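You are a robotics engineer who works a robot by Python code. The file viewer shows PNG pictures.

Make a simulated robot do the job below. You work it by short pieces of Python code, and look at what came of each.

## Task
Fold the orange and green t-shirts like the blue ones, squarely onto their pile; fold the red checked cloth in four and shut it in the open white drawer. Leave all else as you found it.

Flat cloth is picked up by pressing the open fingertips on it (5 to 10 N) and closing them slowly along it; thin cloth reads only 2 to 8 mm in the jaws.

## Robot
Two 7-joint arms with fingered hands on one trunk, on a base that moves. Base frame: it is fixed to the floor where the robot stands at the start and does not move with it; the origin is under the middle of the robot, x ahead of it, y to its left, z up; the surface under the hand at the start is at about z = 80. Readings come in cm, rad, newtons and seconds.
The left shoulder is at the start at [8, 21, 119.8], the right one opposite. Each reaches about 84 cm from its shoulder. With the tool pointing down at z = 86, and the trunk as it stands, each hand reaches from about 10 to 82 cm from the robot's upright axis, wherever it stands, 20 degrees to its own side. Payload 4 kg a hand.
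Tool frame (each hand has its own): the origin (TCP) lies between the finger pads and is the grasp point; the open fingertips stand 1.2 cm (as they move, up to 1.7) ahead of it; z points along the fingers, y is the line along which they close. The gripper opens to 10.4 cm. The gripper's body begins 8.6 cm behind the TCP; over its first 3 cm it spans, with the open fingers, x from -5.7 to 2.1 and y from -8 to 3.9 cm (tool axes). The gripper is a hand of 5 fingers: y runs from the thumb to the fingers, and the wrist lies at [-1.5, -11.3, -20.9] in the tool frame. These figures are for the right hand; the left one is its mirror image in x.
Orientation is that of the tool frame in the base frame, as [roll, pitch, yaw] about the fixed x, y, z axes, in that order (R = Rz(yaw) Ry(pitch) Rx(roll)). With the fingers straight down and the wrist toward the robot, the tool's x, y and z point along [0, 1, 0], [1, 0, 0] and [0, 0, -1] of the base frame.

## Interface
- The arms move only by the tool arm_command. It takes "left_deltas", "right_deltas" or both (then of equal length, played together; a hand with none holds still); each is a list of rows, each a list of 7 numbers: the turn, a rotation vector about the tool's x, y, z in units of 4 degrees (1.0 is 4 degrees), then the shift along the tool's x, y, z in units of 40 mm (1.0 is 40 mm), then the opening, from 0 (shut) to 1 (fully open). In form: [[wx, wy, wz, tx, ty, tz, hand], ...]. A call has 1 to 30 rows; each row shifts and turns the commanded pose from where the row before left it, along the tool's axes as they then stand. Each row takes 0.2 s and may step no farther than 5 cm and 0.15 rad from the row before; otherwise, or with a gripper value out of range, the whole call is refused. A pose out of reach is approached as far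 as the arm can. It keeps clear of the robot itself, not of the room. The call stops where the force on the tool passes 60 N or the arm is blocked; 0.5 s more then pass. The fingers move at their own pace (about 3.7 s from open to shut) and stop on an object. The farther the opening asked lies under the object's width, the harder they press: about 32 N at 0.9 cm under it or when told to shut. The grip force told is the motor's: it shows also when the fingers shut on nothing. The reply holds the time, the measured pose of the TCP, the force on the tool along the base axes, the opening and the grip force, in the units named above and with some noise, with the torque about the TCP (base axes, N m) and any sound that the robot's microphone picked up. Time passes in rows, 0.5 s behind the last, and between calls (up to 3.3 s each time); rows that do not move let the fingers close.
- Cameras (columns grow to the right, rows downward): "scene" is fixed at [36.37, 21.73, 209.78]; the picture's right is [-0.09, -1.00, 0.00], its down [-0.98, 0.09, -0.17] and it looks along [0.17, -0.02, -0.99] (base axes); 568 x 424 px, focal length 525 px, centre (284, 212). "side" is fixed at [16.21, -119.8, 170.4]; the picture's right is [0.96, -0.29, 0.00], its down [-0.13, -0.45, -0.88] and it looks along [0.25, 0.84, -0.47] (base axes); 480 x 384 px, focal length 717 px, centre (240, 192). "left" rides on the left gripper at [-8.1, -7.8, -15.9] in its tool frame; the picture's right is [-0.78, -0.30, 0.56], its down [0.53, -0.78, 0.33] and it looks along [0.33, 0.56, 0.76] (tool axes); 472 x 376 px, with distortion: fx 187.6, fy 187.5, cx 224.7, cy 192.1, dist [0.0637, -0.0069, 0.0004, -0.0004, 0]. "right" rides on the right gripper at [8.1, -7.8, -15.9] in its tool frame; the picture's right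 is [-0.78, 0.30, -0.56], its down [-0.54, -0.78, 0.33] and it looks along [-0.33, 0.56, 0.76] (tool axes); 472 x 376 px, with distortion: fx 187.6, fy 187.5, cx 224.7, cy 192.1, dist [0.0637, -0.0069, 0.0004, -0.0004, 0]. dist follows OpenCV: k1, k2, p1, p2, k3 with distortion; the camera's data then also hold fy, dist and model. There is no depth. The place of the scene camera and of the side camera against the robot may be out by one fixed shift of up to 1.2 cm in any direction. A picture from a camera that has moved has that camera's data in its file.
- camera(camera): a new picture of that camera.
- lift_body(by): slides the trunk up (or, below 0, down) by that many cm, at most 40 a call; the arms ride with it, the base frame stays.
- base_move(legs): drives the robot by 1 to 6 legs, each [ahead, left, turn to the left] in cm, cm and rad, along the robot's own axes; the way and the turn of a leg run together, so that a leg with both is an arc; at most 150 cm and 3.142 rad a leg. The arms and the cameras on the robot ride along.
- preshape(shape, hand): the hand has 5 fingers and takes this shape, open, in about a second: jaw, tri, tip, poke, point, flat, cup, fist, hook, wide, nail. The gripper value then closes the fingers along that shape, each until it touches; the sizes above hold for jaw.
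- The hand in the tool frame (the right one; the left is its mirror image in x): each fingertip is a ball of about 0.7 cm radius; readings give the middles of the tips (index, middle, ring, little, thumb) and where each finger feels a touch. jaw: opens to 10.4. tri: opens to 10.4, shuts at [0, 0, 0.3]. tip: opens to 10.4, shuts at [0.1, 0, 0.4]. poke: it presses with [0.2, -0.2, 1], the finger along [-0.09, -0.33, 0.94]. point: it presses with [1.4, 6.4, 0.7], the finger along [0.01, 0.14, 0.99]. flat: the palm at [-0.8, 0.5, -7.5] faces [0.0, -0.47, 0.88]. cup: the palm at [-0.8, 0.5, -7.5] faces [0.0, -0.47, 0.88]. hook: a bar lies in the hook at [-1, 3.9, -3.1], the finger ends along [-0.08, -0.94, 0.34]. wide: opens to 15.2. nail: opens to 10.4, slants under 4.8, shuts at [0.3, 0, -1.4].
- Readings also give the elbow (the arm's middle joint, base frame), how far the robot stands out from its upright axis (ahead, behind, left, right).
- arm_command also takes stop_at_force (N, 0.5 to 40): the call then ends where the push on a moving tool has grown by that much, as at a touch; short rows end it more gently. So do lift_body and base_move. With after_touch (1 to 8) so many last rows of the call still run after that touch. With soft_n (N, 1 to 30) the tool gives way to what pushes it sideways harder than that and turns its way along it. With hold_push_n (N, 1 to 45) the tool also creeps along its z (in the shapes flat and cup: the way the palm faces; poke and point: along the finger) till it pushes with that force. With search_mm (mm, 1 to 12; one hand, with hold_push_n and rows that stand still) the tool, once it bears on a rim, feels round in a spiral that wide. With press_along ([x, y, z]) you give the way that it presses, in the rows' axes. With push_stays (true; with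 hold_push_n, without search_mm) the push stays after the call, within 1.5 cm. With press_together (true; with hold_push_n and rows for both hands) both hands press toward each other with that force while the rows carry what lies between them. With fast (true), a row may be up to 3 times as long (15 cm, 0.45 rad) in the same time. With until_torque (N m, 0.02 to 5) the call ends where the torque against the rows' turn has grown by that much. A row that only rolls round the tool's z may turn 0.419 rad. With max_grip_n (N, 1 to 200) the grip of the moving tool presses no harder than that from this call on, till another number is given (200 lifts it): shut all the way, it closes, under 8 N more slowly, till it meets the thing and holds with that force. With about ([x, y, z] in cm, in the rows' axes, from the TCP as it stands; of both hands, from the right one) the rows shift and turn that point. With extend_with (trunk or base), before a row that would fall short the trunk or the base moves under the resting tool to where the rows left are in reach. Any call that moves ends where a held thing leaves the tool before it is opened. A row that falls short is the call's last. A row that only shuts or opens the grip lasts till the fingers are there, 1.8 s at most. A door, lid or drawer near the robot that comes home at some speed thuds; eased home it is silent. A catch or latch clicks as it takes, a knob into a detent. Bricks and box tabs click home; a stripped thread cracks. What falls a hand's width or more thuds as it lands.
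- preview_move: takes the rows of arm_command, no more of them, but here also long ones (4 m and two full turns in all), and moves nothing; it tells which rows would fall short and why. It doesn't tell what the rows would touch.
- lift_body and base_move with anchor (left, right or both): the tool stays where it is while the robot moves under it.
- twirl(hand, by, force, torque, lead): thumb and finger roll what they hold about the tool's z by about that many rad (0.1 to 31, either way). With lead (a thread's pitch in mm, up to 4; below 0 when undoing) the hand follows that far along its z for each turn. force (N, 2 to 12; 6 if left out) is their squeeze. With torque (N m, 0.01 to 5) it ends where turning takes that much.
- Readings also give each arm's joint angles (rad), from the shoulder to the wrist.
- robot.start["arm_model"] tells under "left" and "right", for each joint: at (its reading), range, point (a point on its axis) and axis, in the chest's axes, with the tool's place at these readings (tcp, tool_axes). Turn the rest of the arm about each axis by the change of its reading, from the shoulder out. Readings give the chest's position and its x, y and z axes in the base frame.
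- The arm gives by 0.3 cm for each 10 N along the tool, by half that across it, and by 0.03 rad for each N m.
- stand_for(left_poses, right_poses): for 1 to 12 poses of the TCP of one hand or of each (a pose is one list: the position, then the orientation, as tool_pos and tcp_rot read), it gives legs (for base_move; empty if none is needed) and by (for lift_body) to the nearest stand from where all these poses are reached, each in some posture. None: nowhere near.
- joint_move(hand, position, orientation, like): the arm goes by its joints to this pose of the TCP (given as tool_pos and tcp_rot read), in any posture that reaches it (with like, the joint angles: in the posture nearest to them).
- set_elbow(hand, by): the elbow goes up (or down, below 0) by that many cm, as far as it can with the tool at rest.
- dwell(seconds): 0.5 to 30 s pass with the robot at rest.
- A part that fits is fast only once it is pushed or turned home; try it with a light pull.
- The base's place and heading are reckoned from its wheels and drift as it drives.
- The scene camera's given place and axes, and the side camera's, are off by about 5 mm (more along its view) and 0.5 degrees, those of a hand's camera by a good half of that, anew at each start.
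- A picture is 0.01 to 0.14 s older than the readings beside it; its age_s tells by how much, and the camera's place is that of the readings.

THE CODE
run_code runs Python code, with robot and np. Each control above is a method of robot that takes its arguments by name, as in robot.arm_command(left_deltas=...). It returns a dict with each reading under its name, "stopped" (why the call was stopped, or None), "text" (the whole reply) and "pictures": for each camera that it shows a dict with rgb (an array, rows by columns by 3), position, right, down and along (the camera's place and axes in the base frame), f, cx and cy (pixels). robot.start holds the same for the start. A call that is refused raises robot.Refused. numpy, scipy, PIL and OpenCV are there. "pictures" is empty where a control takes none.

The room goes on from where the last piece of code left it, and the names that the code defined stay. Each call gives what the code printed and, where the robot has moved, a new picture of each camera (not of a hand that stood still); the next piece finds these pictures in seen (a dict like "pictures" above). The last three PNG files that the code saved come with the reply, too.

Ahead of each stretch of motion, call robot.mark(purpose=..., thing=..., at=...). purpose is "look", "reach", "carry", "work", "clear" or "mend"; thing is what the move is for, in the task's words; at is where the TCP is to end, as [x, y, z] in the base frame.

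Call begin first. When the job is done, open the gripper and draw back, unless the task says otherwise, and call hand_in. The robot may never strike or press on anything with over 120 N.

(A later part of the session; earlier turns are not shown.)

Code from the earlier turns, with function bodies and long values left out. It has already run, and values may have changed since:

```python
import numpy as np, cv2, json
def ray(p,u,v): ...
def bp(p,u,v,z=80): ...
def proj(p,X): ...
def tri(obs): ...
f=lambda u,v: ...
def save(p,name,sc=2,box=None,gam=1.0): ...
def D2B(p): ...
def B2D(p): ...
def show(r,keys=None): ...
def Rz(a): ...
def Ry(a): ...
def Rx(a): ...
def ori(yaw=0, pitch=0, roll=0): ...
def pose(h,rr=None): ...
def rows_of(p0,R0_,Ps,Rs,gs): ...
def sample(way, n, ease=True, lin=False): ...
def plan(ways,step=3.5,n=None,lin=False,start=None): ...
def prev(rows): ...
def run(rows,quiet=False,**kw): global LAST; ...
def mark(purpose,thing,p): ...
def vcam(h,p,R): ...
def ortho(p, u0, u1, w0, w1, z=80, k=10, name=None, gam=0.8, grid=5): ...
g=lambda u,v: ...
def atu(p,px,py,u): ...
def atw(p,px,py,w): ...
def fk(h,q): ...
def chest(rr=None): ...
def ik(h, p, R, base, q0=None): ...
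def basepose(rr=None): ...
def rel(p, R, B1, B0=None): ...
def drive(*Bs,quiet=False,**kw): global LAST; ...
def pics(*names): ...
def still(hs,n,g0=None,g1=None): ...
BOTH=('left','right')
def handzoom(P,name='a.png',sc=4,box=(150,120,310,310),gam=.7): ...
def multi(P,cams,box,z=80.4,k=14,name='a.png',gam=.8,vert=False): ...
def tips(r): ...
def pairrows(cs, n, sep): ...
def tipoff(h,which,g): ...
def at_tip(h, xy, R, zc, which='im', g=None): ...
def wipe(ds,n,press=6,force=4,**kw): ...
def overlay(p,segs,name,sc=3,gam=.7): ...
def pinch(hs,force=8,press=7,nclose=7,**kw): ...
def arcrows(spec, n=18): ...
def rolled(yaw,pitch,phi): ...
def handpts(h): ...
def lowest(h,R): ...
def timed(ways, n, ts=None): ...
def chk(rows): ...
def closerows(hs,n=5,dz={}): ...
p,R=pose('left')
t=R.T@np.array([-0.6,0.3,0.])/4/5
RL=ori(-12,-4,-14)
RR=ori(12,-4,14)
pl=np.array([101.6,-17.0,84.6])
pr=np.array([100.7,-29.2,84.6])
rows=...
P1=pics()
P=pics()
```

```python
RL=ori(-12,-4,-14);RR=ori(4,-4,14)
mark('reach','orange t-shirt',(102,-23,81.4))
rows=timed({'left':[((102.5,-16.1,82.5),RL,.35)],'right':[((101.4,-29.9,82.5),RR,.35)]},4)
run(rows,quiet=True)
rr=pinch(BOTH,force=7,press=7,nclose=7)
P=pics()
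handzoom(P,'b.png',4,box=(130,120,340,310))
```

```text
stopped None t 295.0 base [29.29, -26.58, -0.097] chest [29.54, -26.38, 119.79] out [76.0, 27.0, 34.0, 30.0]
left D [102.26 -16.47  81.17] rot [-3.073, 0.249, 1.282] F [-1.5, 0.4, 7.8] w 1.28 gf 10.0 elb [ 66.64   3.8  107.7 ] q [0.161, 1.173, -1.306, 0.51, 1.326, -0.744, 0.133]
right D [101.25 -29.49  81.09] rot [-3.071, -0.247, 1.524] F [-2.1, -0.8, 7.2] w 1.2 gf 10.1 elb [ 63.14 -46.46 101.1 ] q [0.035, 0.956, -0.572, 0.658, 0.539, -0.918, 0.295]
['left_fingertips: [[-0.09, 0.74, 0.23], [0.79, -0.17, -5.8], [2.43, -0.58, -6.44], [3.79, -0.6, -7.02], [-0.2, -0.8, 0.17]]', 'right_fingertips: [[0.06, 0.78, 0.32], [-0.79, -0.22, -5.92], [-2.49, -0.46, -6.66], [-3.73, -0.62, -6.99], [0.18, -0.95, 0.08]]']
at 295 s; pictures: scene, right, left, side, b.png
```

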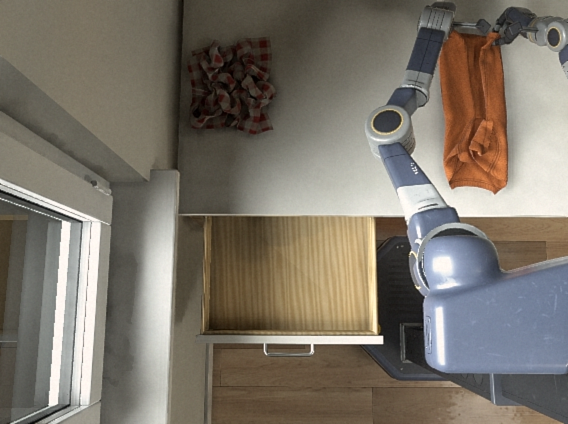

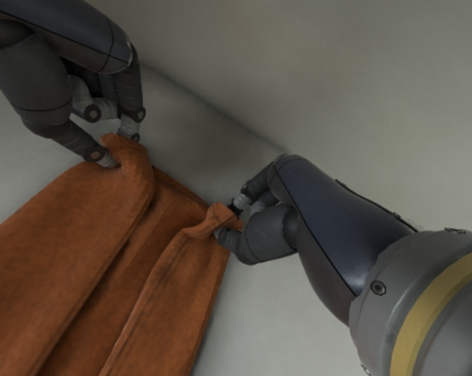

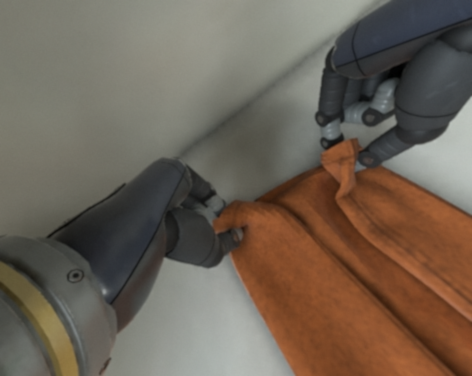

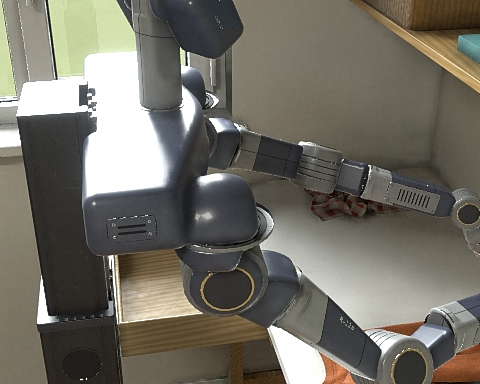

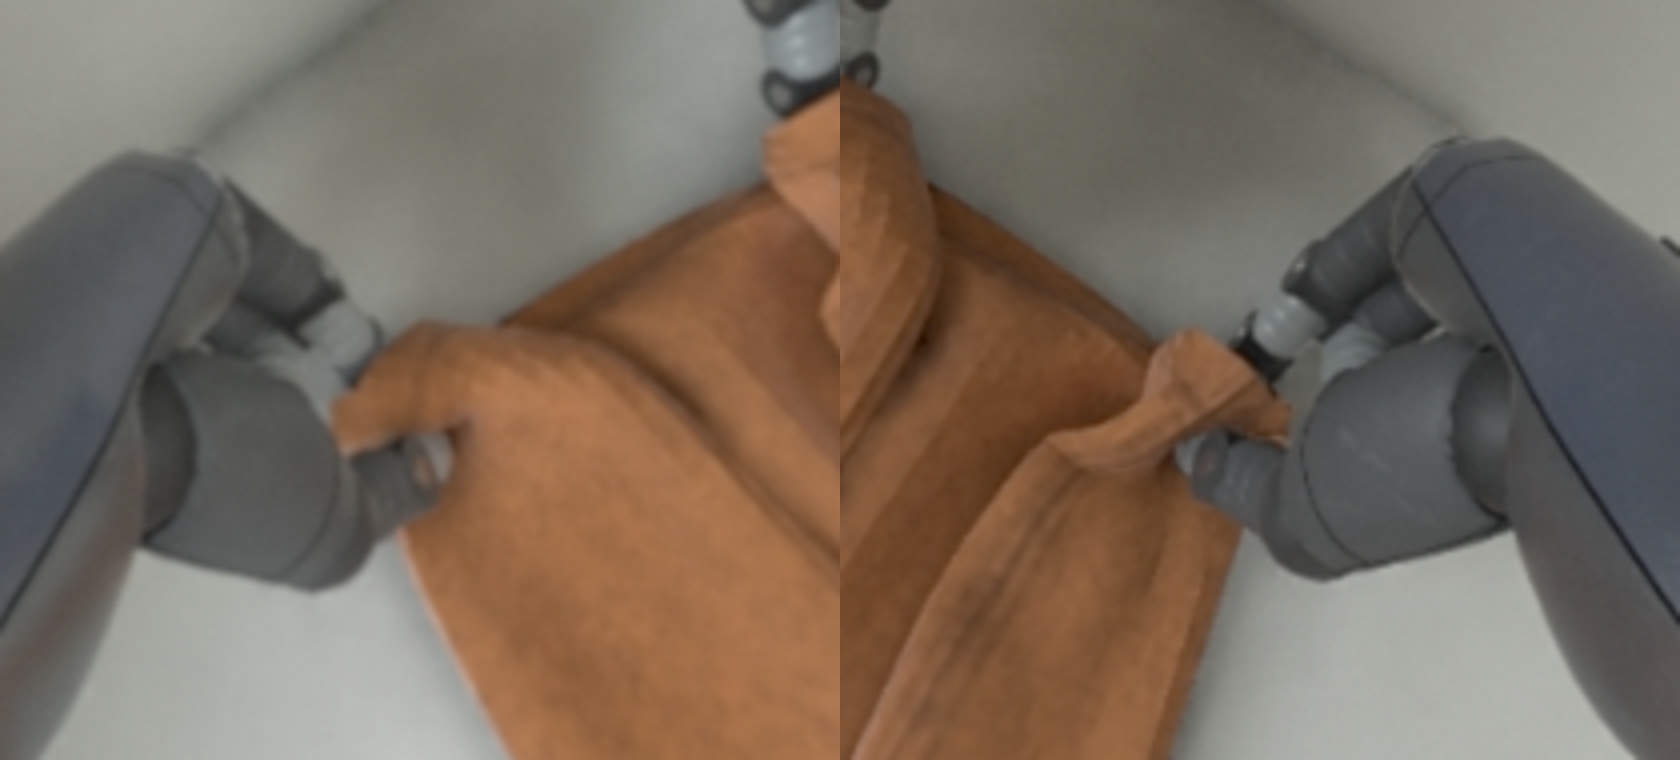

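```python
print([B2D(bp(P['scene'],*x,80.5)) for x in((451,187),(494,193))])
mark('work','orange t-shirt',(82,-23,97.5))
rows=timed({'left':[((99,-16.4,87),ori(-12,0,-14)),((92,-16.5,94),ori(-12,8,-13)),((82.5,-16.6,97.5),ori(-11,16,-12))],
            'right':[((98,-29.7,87),ori(5,0,14)),((91.2,-29.9,94),ori(7,8,13)),((81.8,-30.1,97.5),ori(8,16,12))]},14,ts=[.27,.63,1])
chk(rows);run(rows)
P=pics()
handzoom(P,'b.png',2,box=(0,0,472,376))
save(P['scene'],'a.png',4,box=(380,0,568,230),gam=.8)
```

```text
[array([ 62.72, -16.81,  80.5 ]), array([ 61.23, -27.55,  80.5 ])]
left 14 max rot 0.030066492255009902 max step 2.213089537460984
right 14 max rot 0.030913590822763622 max step 2.1799780283233425
stopped None t 298.4 base [29.29, -26.58, -0.097] chest [29.68, -26.37, 119.78] out [54.0, 27.0, 50.0, 32.0]
left D [ 82.5  -16.64  97.14] rot [2.862, 0.202, 1.227] F [-1.9, -2.2, 0.3] w 1.05 gf 4.5 elb [ 55.84  18.94 106.  ] q [0.857, 1.094, -1.534, 2.018, 0.51, -1.086, 1.047]
right D [ 81.82 -30.03  97.19] rot [2.858, -0.203, 1.673] F [0.1, -0.4, -0.2] w 0.75 gf 4.8 elb [ 48.97 -49.53  91.6 ] q [0.372, 0.405, -0.714, 2.046, 0.194, -1.393, 0.401]
at 298 s; pictures: scene, right, left, side, b.png, a.png
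```

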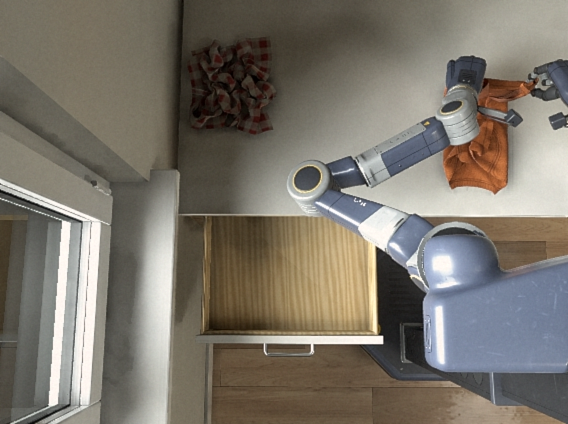

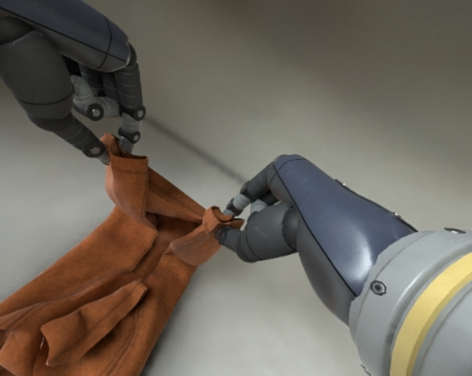

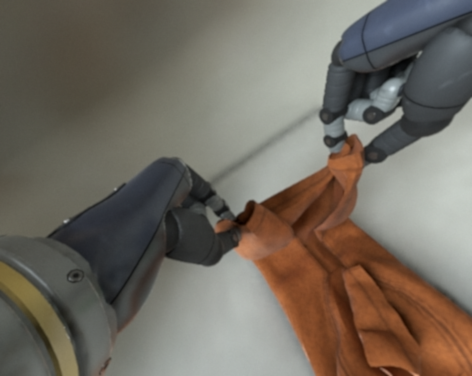

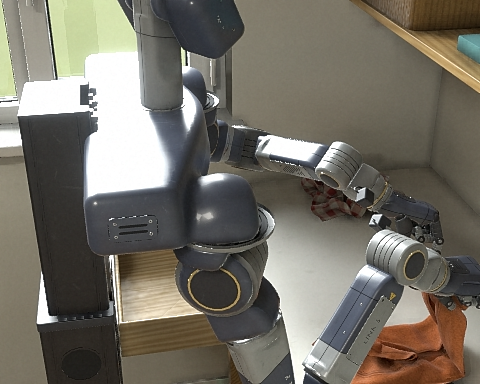

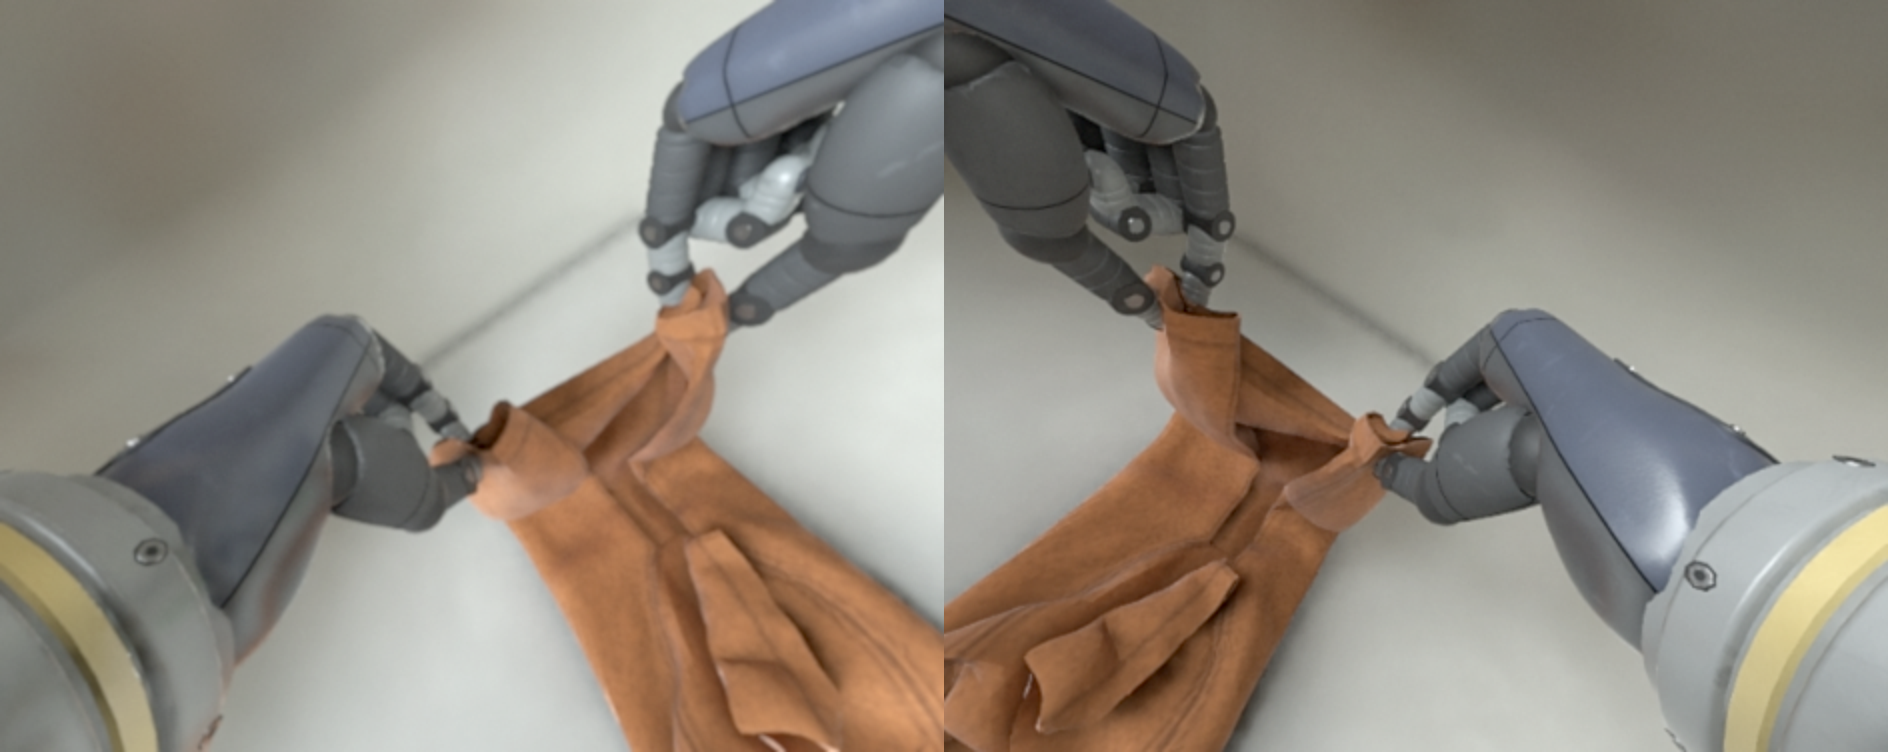

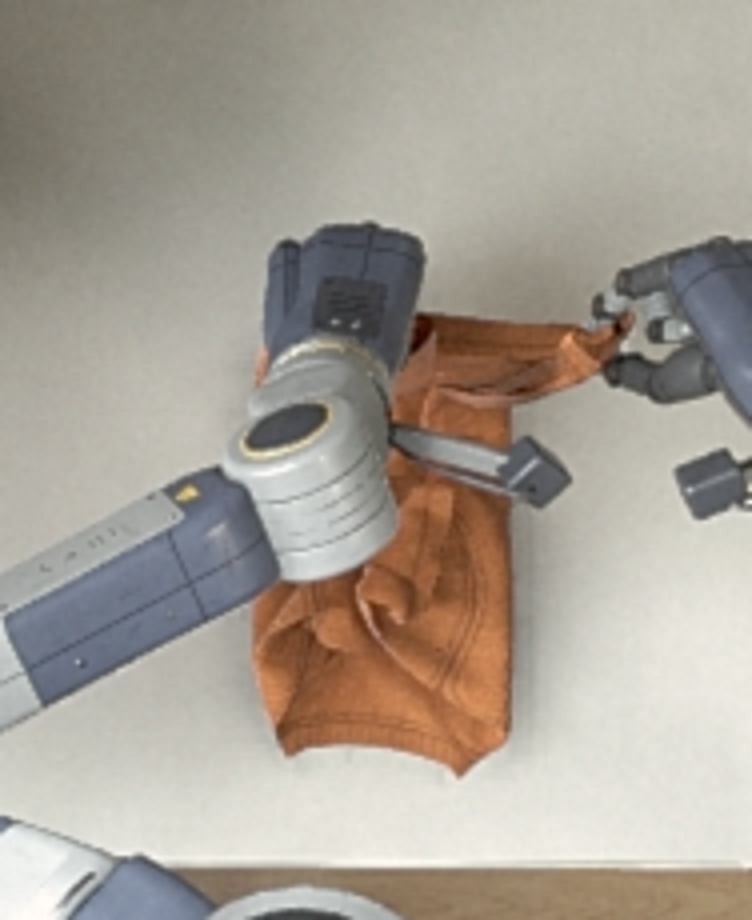

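```python
mark('work','orange t-shirt',(66,-23,85.3))
rows=timed({'left':[((73.5,-16.4,93),ori(-10,28,-10)),((66.6,-16.2,85.6),ori(-9,38,-8))],
            'right':[((72.6,-30.0,93),ori(9,28,10)),((65.4,-29.9,85.2),ori(9,38,8))]},12,ts=[.5,1])
chk(rows);prev(rows);run(rows)
P=pics()
handzoom(P,'b.png',2,box=(0,0,472,376))
multi(P,['scene','left','right'],(55,92,-40,-8),z=82,k=14,name='a.png')
save(P['side'],'c.png',5,box=(280,250,480,384),gam=.8)
```

```text
left 12 max rot 0.03987812940833495 max step 1.928393215766217
right 12 max rot 0.03887630594892151 max step 2.0409455513074333
every row is in reach
left fingertips at the last pose, as now bent (base frame): [[65.6, -22.9, 85.9], [61.7, -20.1, 89.8], [61.7, -18.2, 89.9], [61.6, -16.9, 90.1], [64.3, -22.5, 84.9]]
right fingertips at the last pose, as now bent (base frame): [[63.0, -35.9, 85.5], [58.8, -37.8, 89.4], [58.3, -39.7, 89.6], [58.1, -40.9, 89.8], [61.6, -36.0, 84.5]]
stopped None t 303.2 base [29.29, -26.58, -0.097] chest [29.37, -26.37, 119.79] out [37.0, 27.0, 28.0, 28.0]
left D [ 66.66 -16.21  85.53] rot [2.475, 0.113, 1.231] F [-0.5, -1.8, -0.9] w 1.04 gf 4.4 elb [17.3  -1.25 99.9 ] q [-0.028, -0.782, -0.255, 2.096, 0.454, -0.024, -0.527]
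right D [ 65.38 -29.87  85.25] rot [2.47, -0.107, 1.718] F [-0.9, 1.1, -0.2] w 0.75 gf 4.1 elb [ 16.42 -45.33 100.8 ] q [-0.016, -0.822, -0.3, 2.084, 0.197, 0.03, -0.311]
at 303 s; pictures: scene, right, left, side, b.png, a.png, c.png
```

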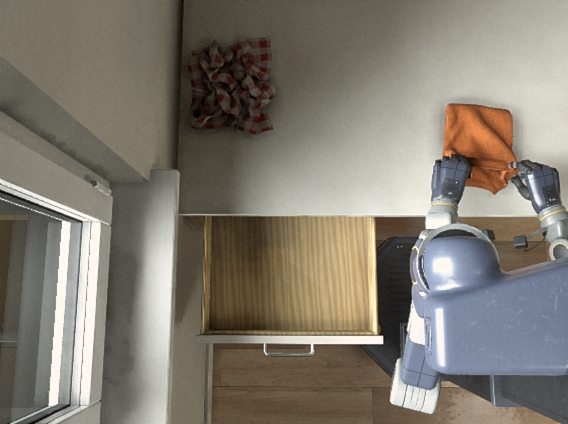

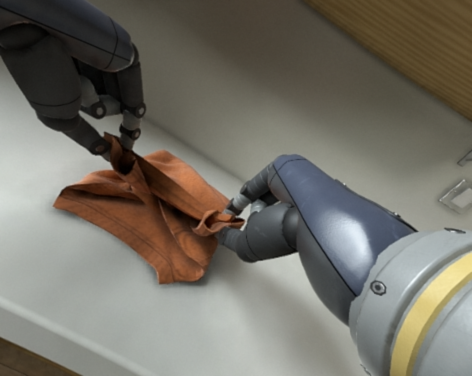

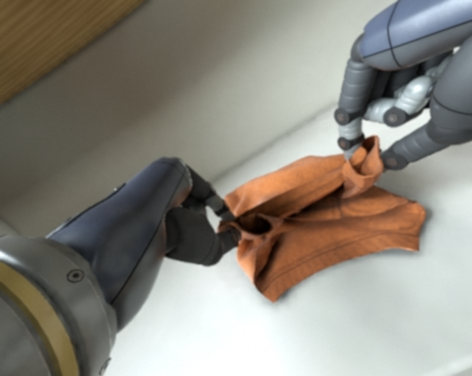

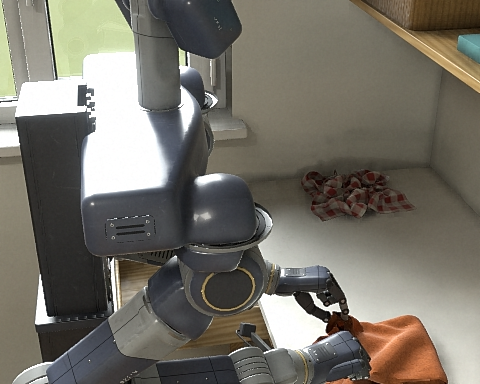

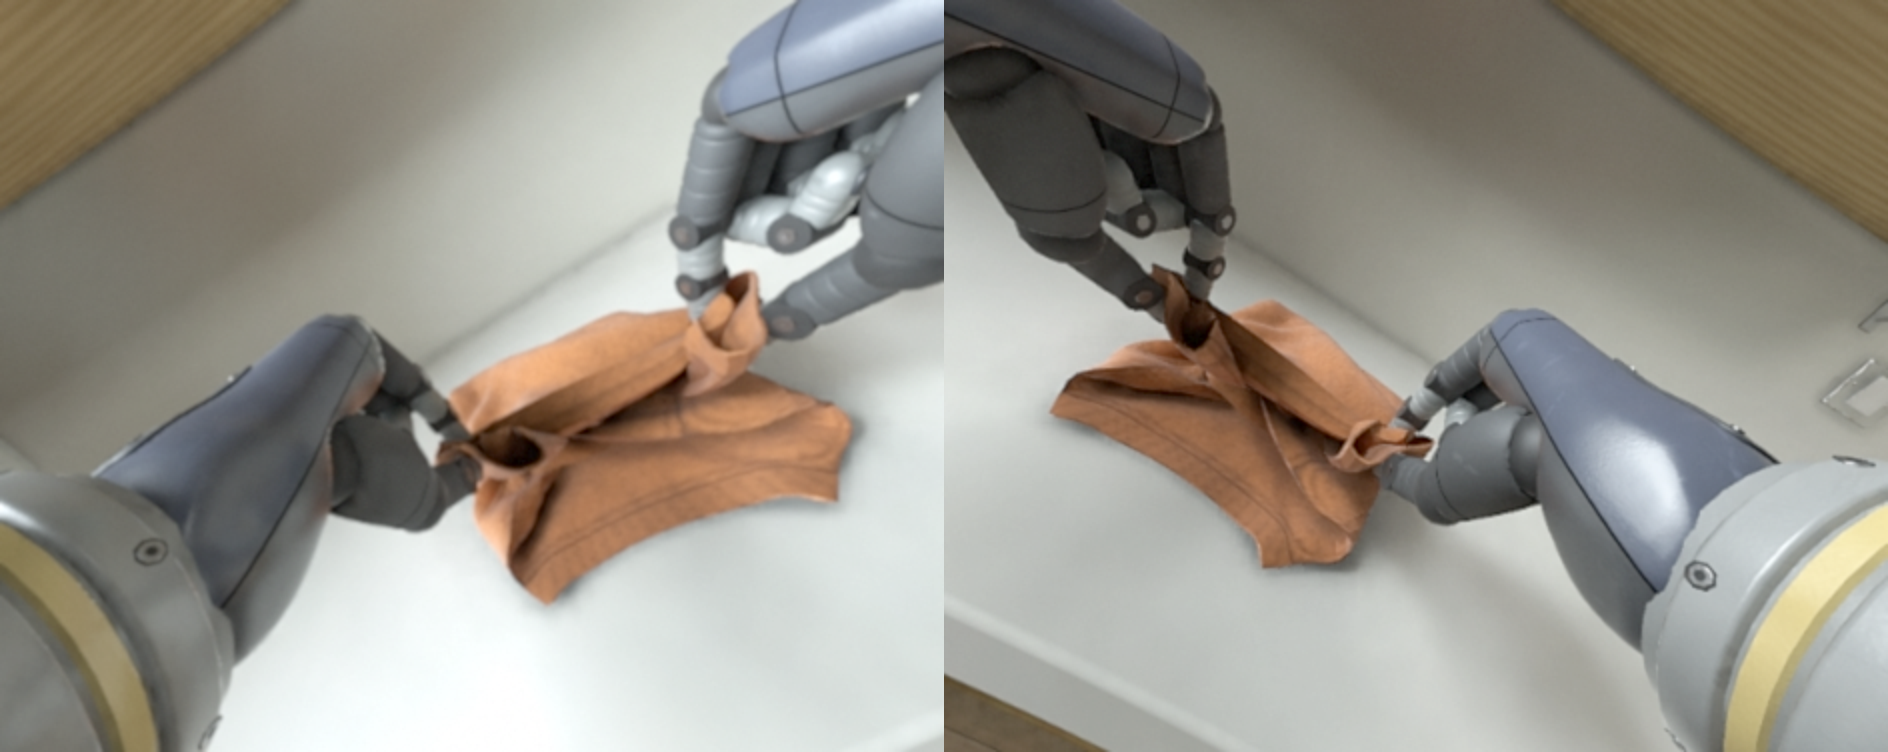

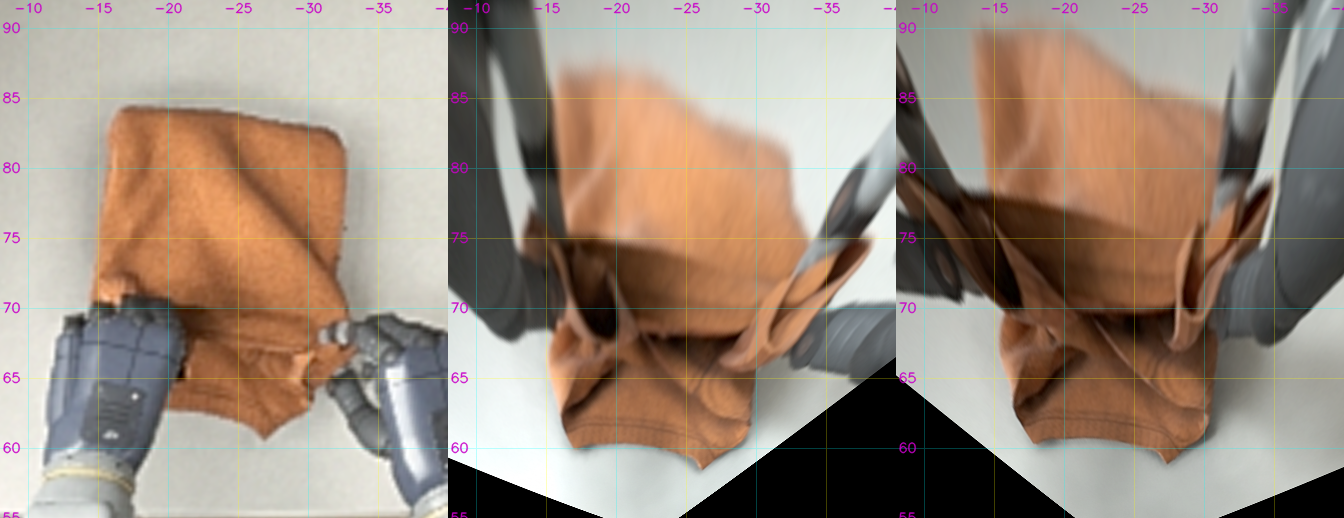

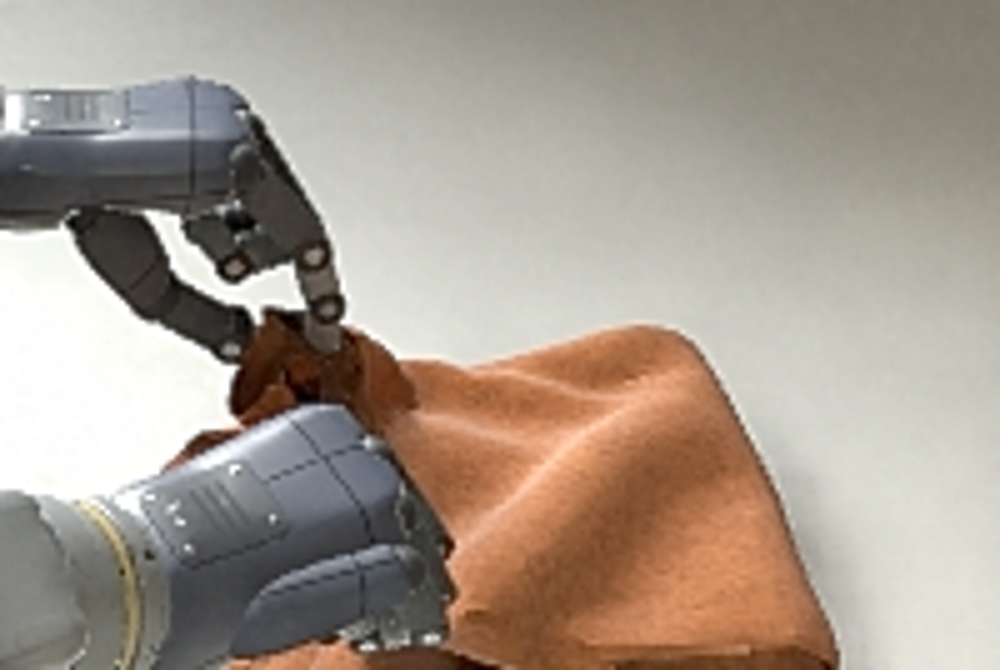

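```python
mark('clear','orange t-shirt',(72,-23,92))
rows=timed({'left':[((66.1,-16.2,85.0),ori(-9,32,-8),.1),((65.4,-16.2,84.9),ori(-9,26,-8),.22),((61.2,-16.2,84.6),ori(-9,24,-8),.25),((60.5,-16,88),ori(-10,20,-10),.3),((71,-16,92),ori(-12,6,-13),.42)],
            'right':[((65.0,-29.9,84.3),ori(9,32,8),.1),((64.3,-29.9,84.1),ori(9,26,8),.22),((60.2,-29.8,83.8),ori(9,24,8),.25),((59.6,-29.8,88),ori(8,20,10),.3),((70,-30,92),ori(5,6,13),.42)]},22,ts=[.16,.32,.55,.7,1])
chk(rows);prev(rows);run(rows)
P=pics()
handzoom(P,'b.png',2,box=(0,0,472,376))
multi(P,['scene','left','right'],(55,92,-40,-8),z=82,k=14,name='a.png')
save(P['side'],'c.png',5,box=(280,250,480,384),gam=.8)
```

```text
left 22 max rot 0.04030289417284048 max step 2.6618555964615345
right 22 max rot 0.04013196962442934 max step 2.614455552953905
every row is in reach
left fingertips at the last pose, as now bent (base frame): [[69.9, -23.1, 91.9], [69.0, -20.5, 97.4], [69.2, -18.7, 97.5], [69.4, -17.4, 97.8], [68.3, -22.6, 91.8]]
right fingertips at the last pose, as now bent (base frame): [[67.6, -36.5, 91.7], [66.0, -38.7, 97.2], [65.7, -40.5, 97.5], [65.5, -41.8, 97.7], [65.9, -36.5, 91.7]]
stopped None t 309.4 base [29.29, -26.58, -0.097] chest [29.53, -26.39, 119.75] out [44.0, 27.0, 28.0, 29.0]
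left D [ 71.06 -15.95  92.05] rot [3.034, 0.222, 1.243] F [-1.7, -0.1, 0.6] w 4.18 gf 0.0 elb [38.36 -1.93 89.7 ] q [0.147, 0.016, -0.389, 2.269, 0.155, -1.517, 0.159]
right D [ 70.04 -30.12  91.93] rot [3.04, -0.221, 1.586] F [-0.8, -0.9, -0.5] w 4.36 gf 0.1 elb [ 37.19 -45.04  89.8 ] q [0.269, -0.024, -0.651, 2.299, -0.035, -1.504, 0.337]
at 309 s; pictures: scene, right, left, side, b.png, a.png, c.png
```

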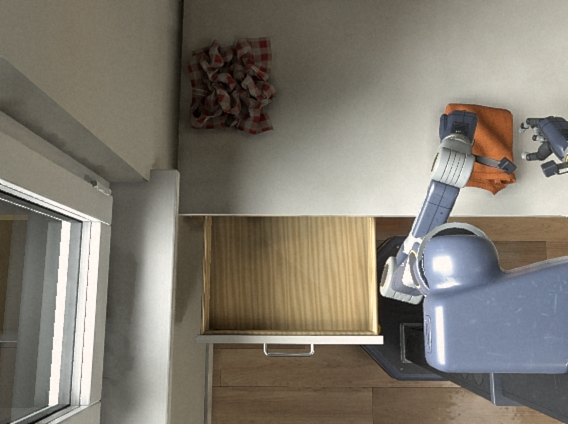

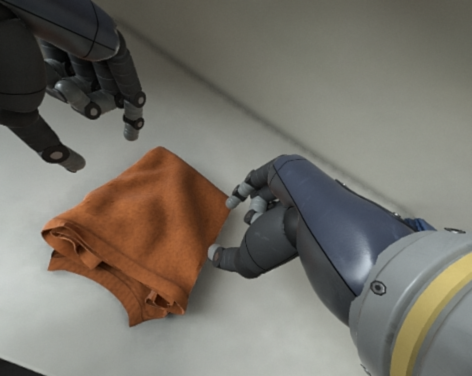

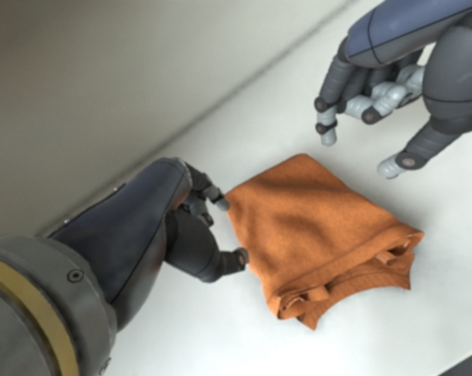

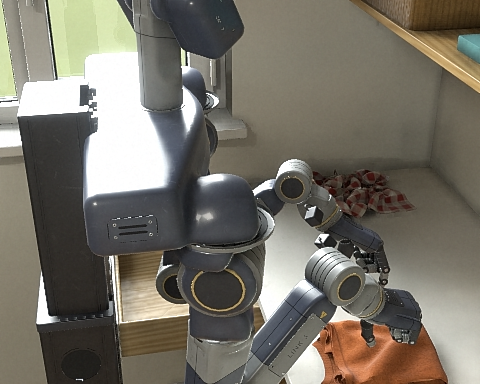

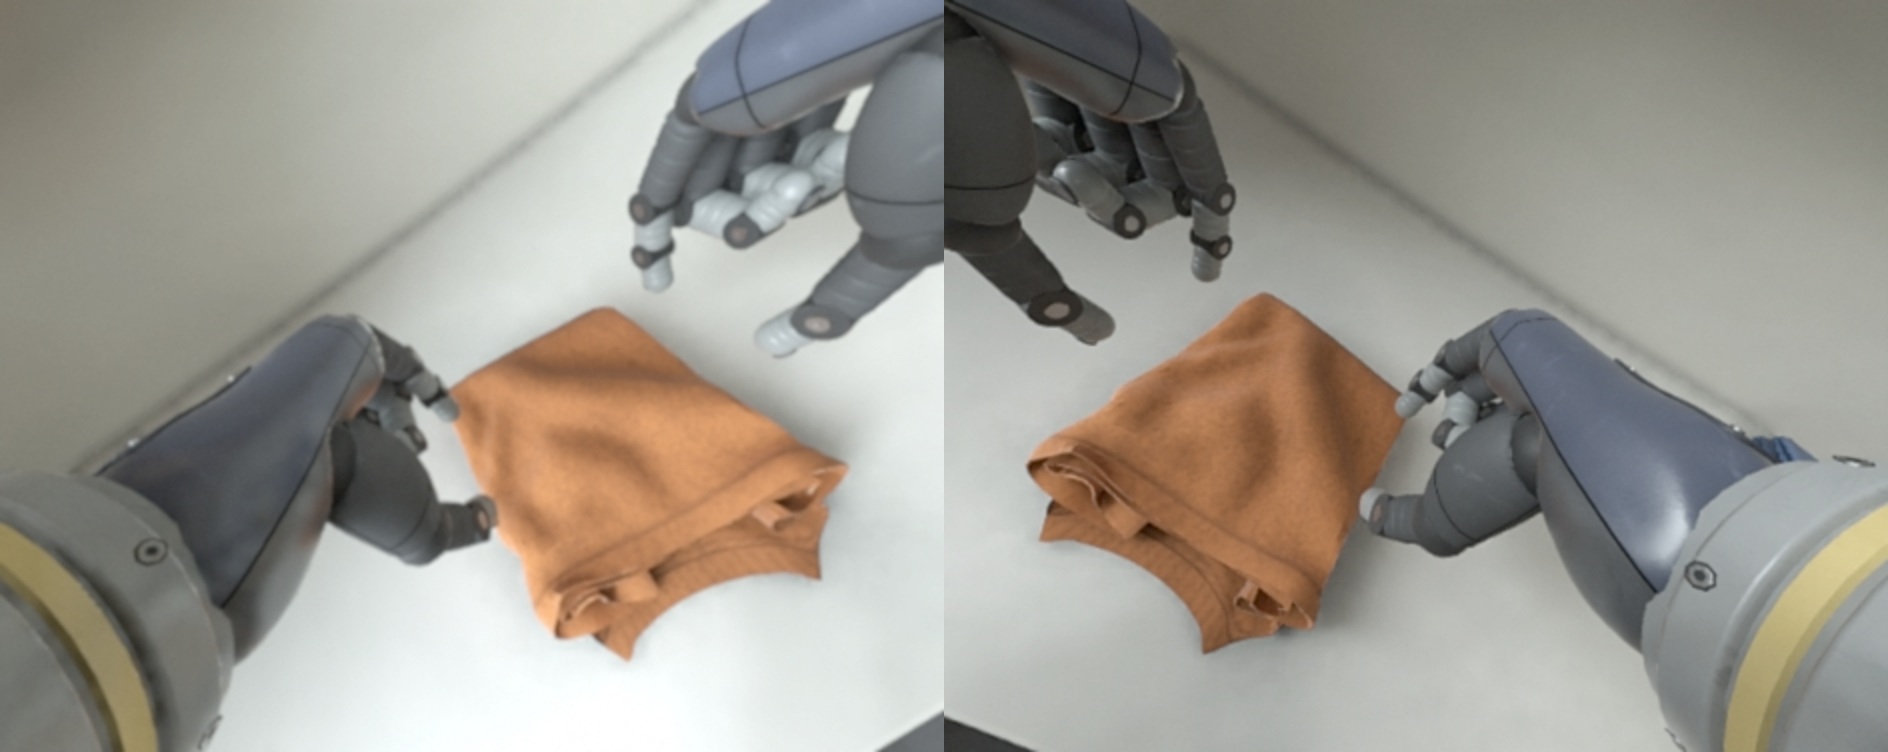

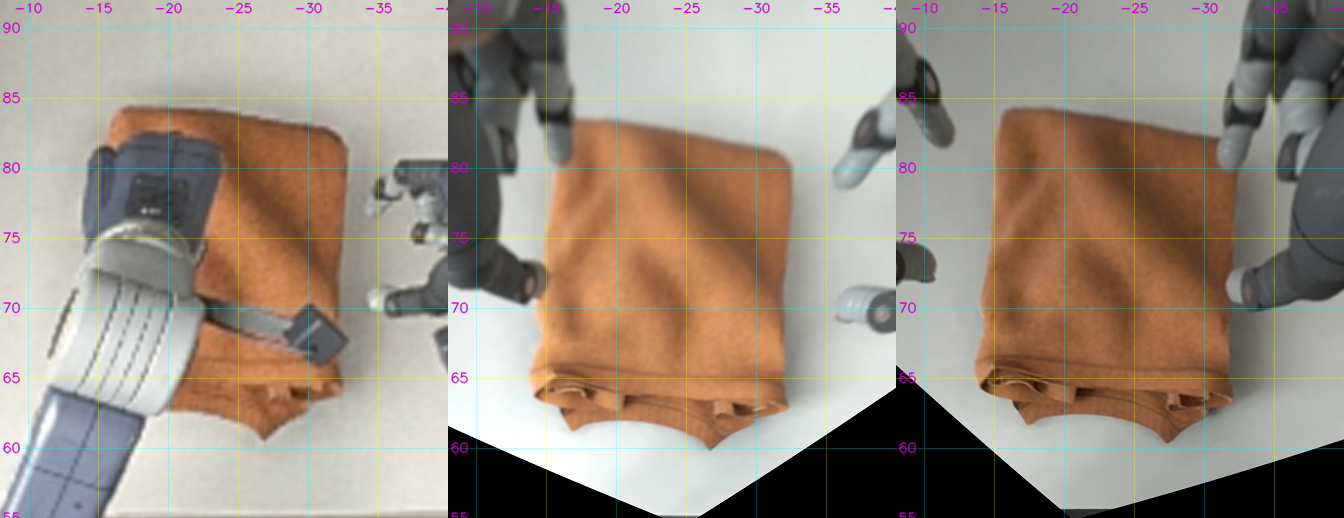

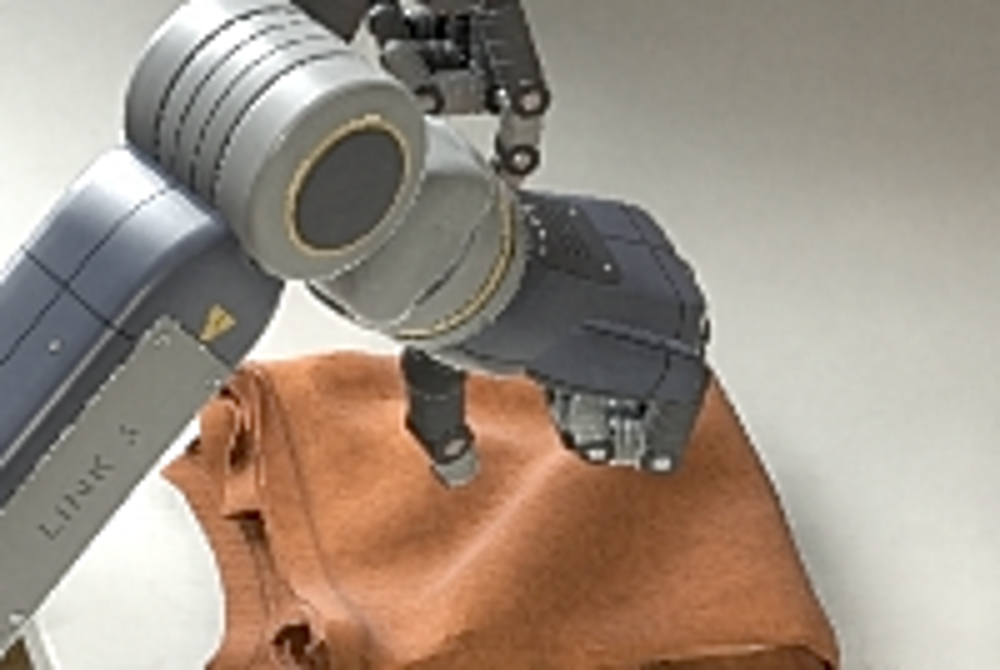

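```python
X,e=tri([(P['right'],160.5,147),(P['side'],280+650/5,250+325/5)]);print(B2D(X),e)
X,e=tri([(P['left'],304,154),(P['right'],230,199)]);print(B2D(X),e)
RL=ori(-14,-6,-14);RR=ori(0,-6,16)
mark('reach','orange t-shirt',(81.3,-24,81.6))
rows=timed({'left':[((81.2,-17.7,87.3),RL,.35),((82.1,-17.9,83.6),RL,.34)],'right':[((79.7,-30.4,87.0),RR,.35),((80.6,-30.4,83.1),RR,.34)]},10,ts=[.65,1])
chk(rows);run(rows)
P=pics()
multi(P,['left','right'],(70,92,-38,-10),z=81.5,k=24,name='a.png')
handzoom(P,'b.png',4,box=(130,120,340,310))
```

```text
[ 79.91 -17.81  86.25] [array([-0.2,  0.8]), array([ 0.4, -0.5])]
[ 78.33 -30.78  85.4 ] [array([-1.5, -3.1]), array([-2.2,  2.5])]
left 10 max rot 0.03654927255638355 max step 2.560917194573828
right 10 max rot 0.039240443540896196 max step 2.4145946873302555
stopped None t 312.5 base [29.29, -26.58, -0.097] chest [29.64, -26.41, 119.74] out [56.0, 27.0, 28.0, 30.0]
left D [ 82.07 -17.96  83.69] rot [-3.032, 0.243, 1.255] F [-1.0, 0.0, -0.6] w 3.53 gf 0.0 elb [49.11 -0.9  91.2 ] q [0.093, 0.38, -0.367, 1.623, 0.307, -1.412, 0.178]
right D [ 80.52 -30.3   83.11] rot [-3.036, -0.283, 1.445] F [-0.7, 0.0, 1.3] w 3.38 gf 0.0 elb [ 45.84 -47.22  90.5 ] q [0.253, 0.281, -0.564, 1.735, 0.192, -1.365, 0.464]
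at 313 s; pictures: scene, right, left, side, a.png, b.png
```

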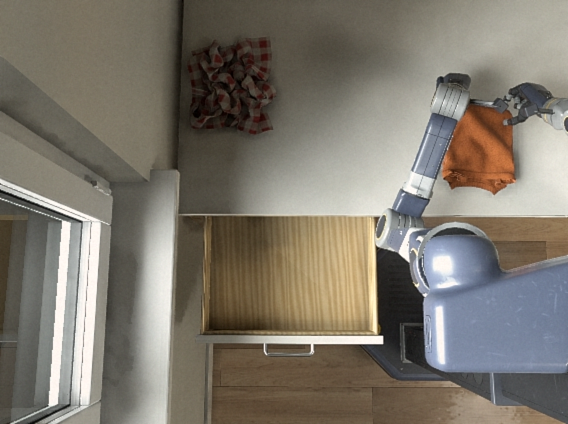

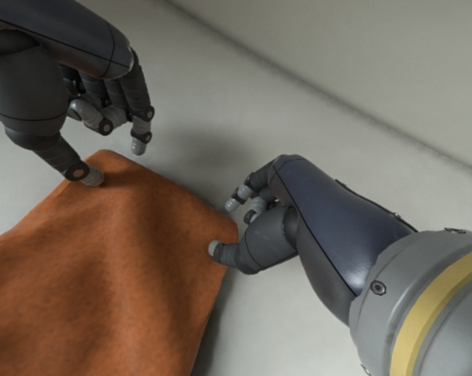

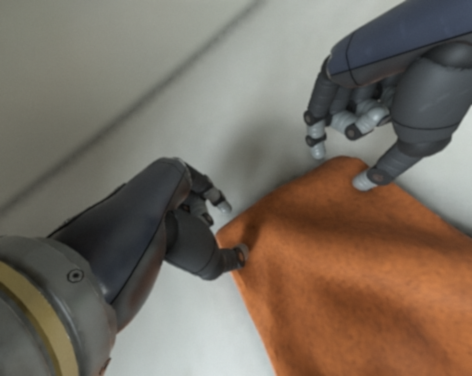

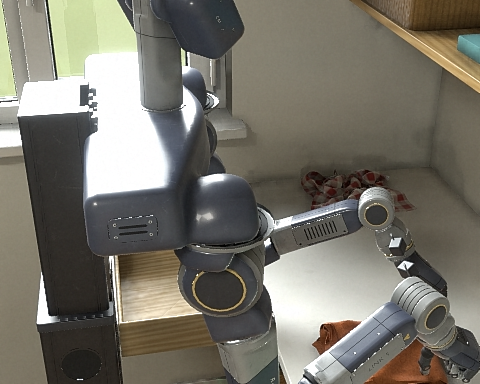

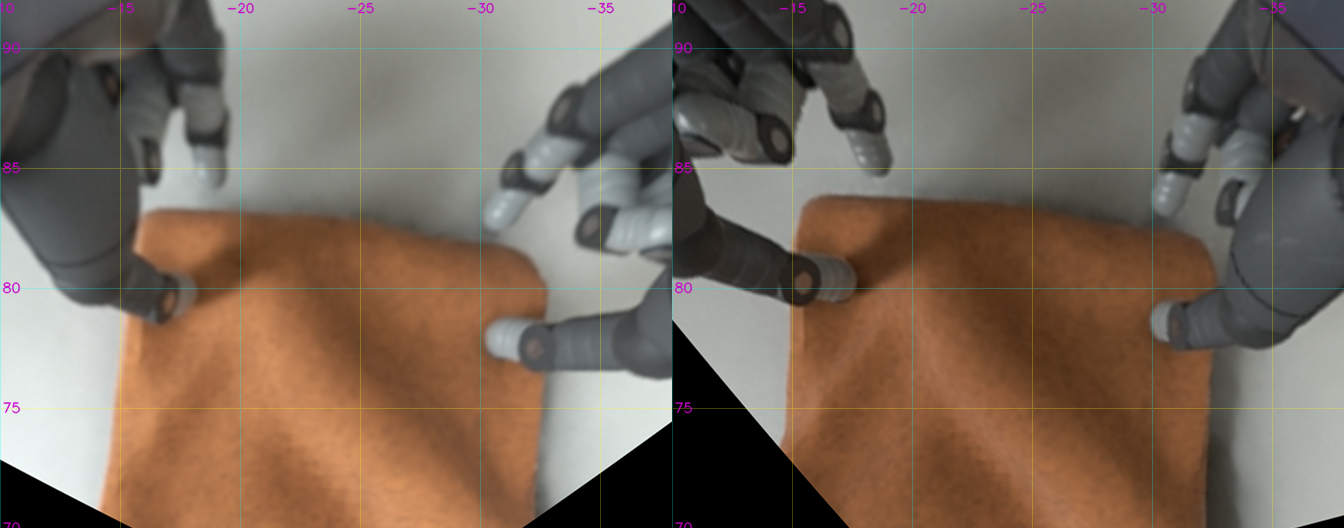

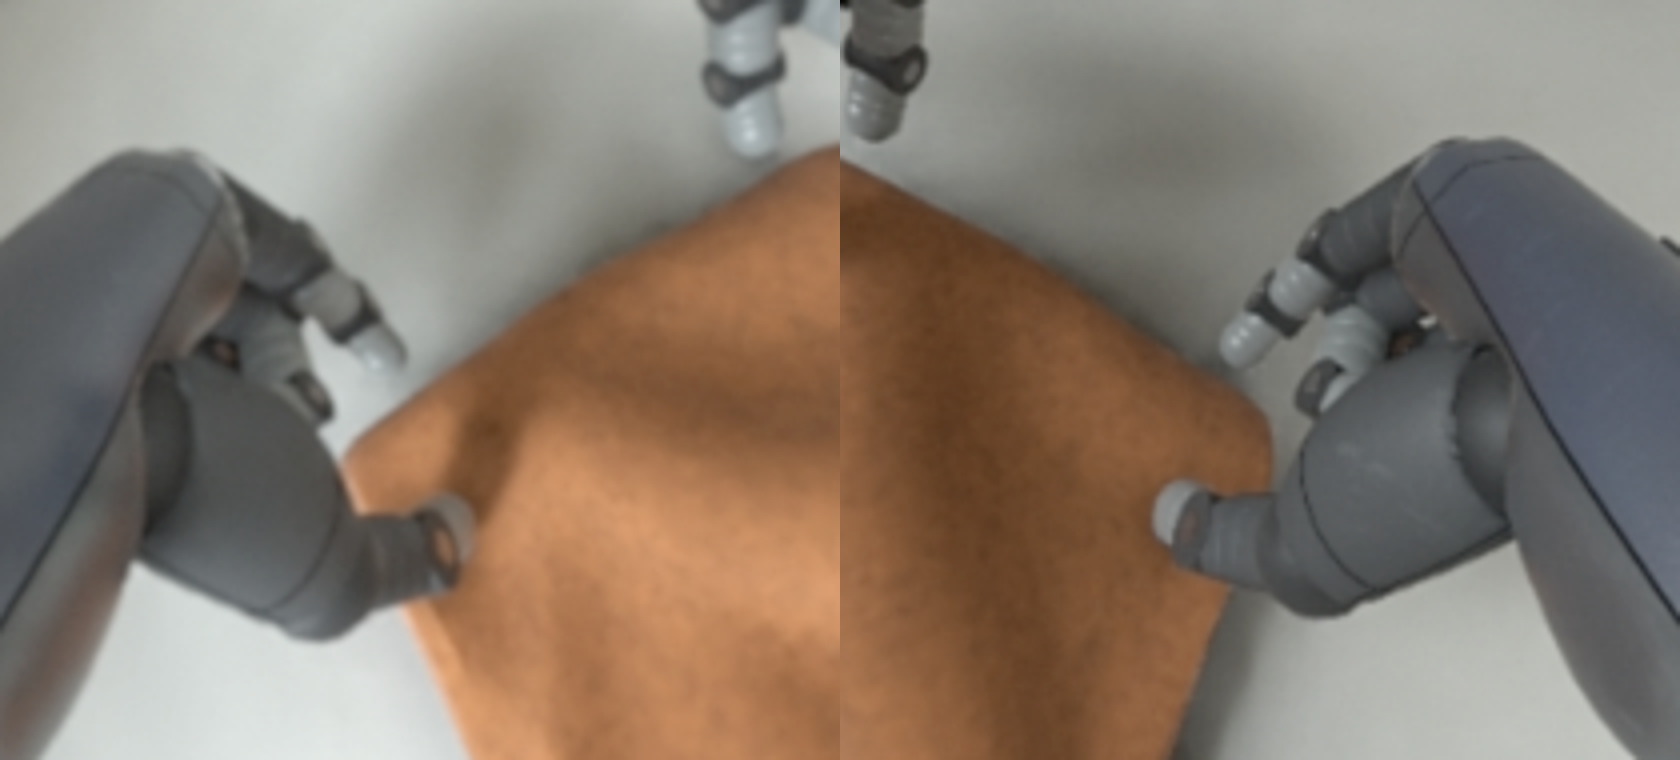

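```python
rows=timed({'left':[((82.2,-17.7,82.5),RL,.34)],'right':[((80.7,-30.4,82.3),RR,.34)]},2)
run(rows,quiet=True)
rr=pinch(BOTH,force=7,press=6,nclose=7)
pl,_=pose('left');pr,_=pose('right')
mark('carry','orange t-shirt',(80,-24,91))
rows=timed({'left':[((pl[0]-1.5,pl[1]+.3,91),ori(-12,4,-13))],'right':[((pr[0]-1.0,pr[1]-.3,91),ori(3,4,14))]},7)
run(rows)
P=pics()
handzoom(P,'b.png',2,box=(0,0,472,376))
save(P['side'],'c.png',5,box=(280,250,480,384),gam=.8)
```

```text
stopped None t 317.8 base [29.29, -26.58, -0.097] chest [29.42, -26.38, 119.75] out [56.0, 27.0, 28.0, 29.0]
left D [ 81.95 -17.95  81.57] rot [-3.041, 0.241, 1.253] F [-0.1, 0.5, 6.3] w 1.43 gf 10.1 elb [48.02 -1.   90.9 ] q [0.094, 0.342, -0.367, 1.587, 0.297, -1.337, 0.154]
right D [ 80.53 -30.06  81.44] rot [-3.033, -0.279, 1.445] F [-2.5, -1.1, 8.4] w 1.65 gf 9.7 elb [ 45.42 -47.06  90.3 ] q [0.246, 0.264, -0.565, 1.691, 0.18, -1.312, 0.457]
['left_fingertips: [[-0.14, 0.89, 0.27], [0.81, -0.2, -5.92], [2.57, -0.51, -6.53], [3.68, -0.61, -6.99], [-0.06, -1.23, 0.18]]', 'right_fingertips: [[0.13, 1.14, 0.21], [-0.84, -0.15, -5.93], [-2.48, -0.46, -6.58], [-3.75, -0.42, -7.12], [0.17, -1.36, 0.19]]']
stopped None t 319.7 base [29.29, -26.58, -0.097] chest [29.61, -26.41, 119.74] out [53.0, 27.0, 28.0, 30.0]
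left D [ 80.5  -17.72  90.66] rot [3.075, 0.228, 1.254] F [-0.7, -0.5, -0.4] w 0.89 gf 10.1 elb [47.53 -1.15 90.7 ] q [0.089, 0.325, -0.36, 1.901, 0.232, -1.463, 0.23]
right D [ 79.59 -30.3   90.62] rot [3.073, -0.244, 1.547] F [-1.4, 0.2, -1.6] w 1.44 gf 10.3 elb [ 46.24 -47.19  90.5 ] q [0.239, 0.291, -0.564, 1.965, 0.14, -1.456, 0.422]
at 320 s; pictures: scene, right, left, side, b.png, c.png
```

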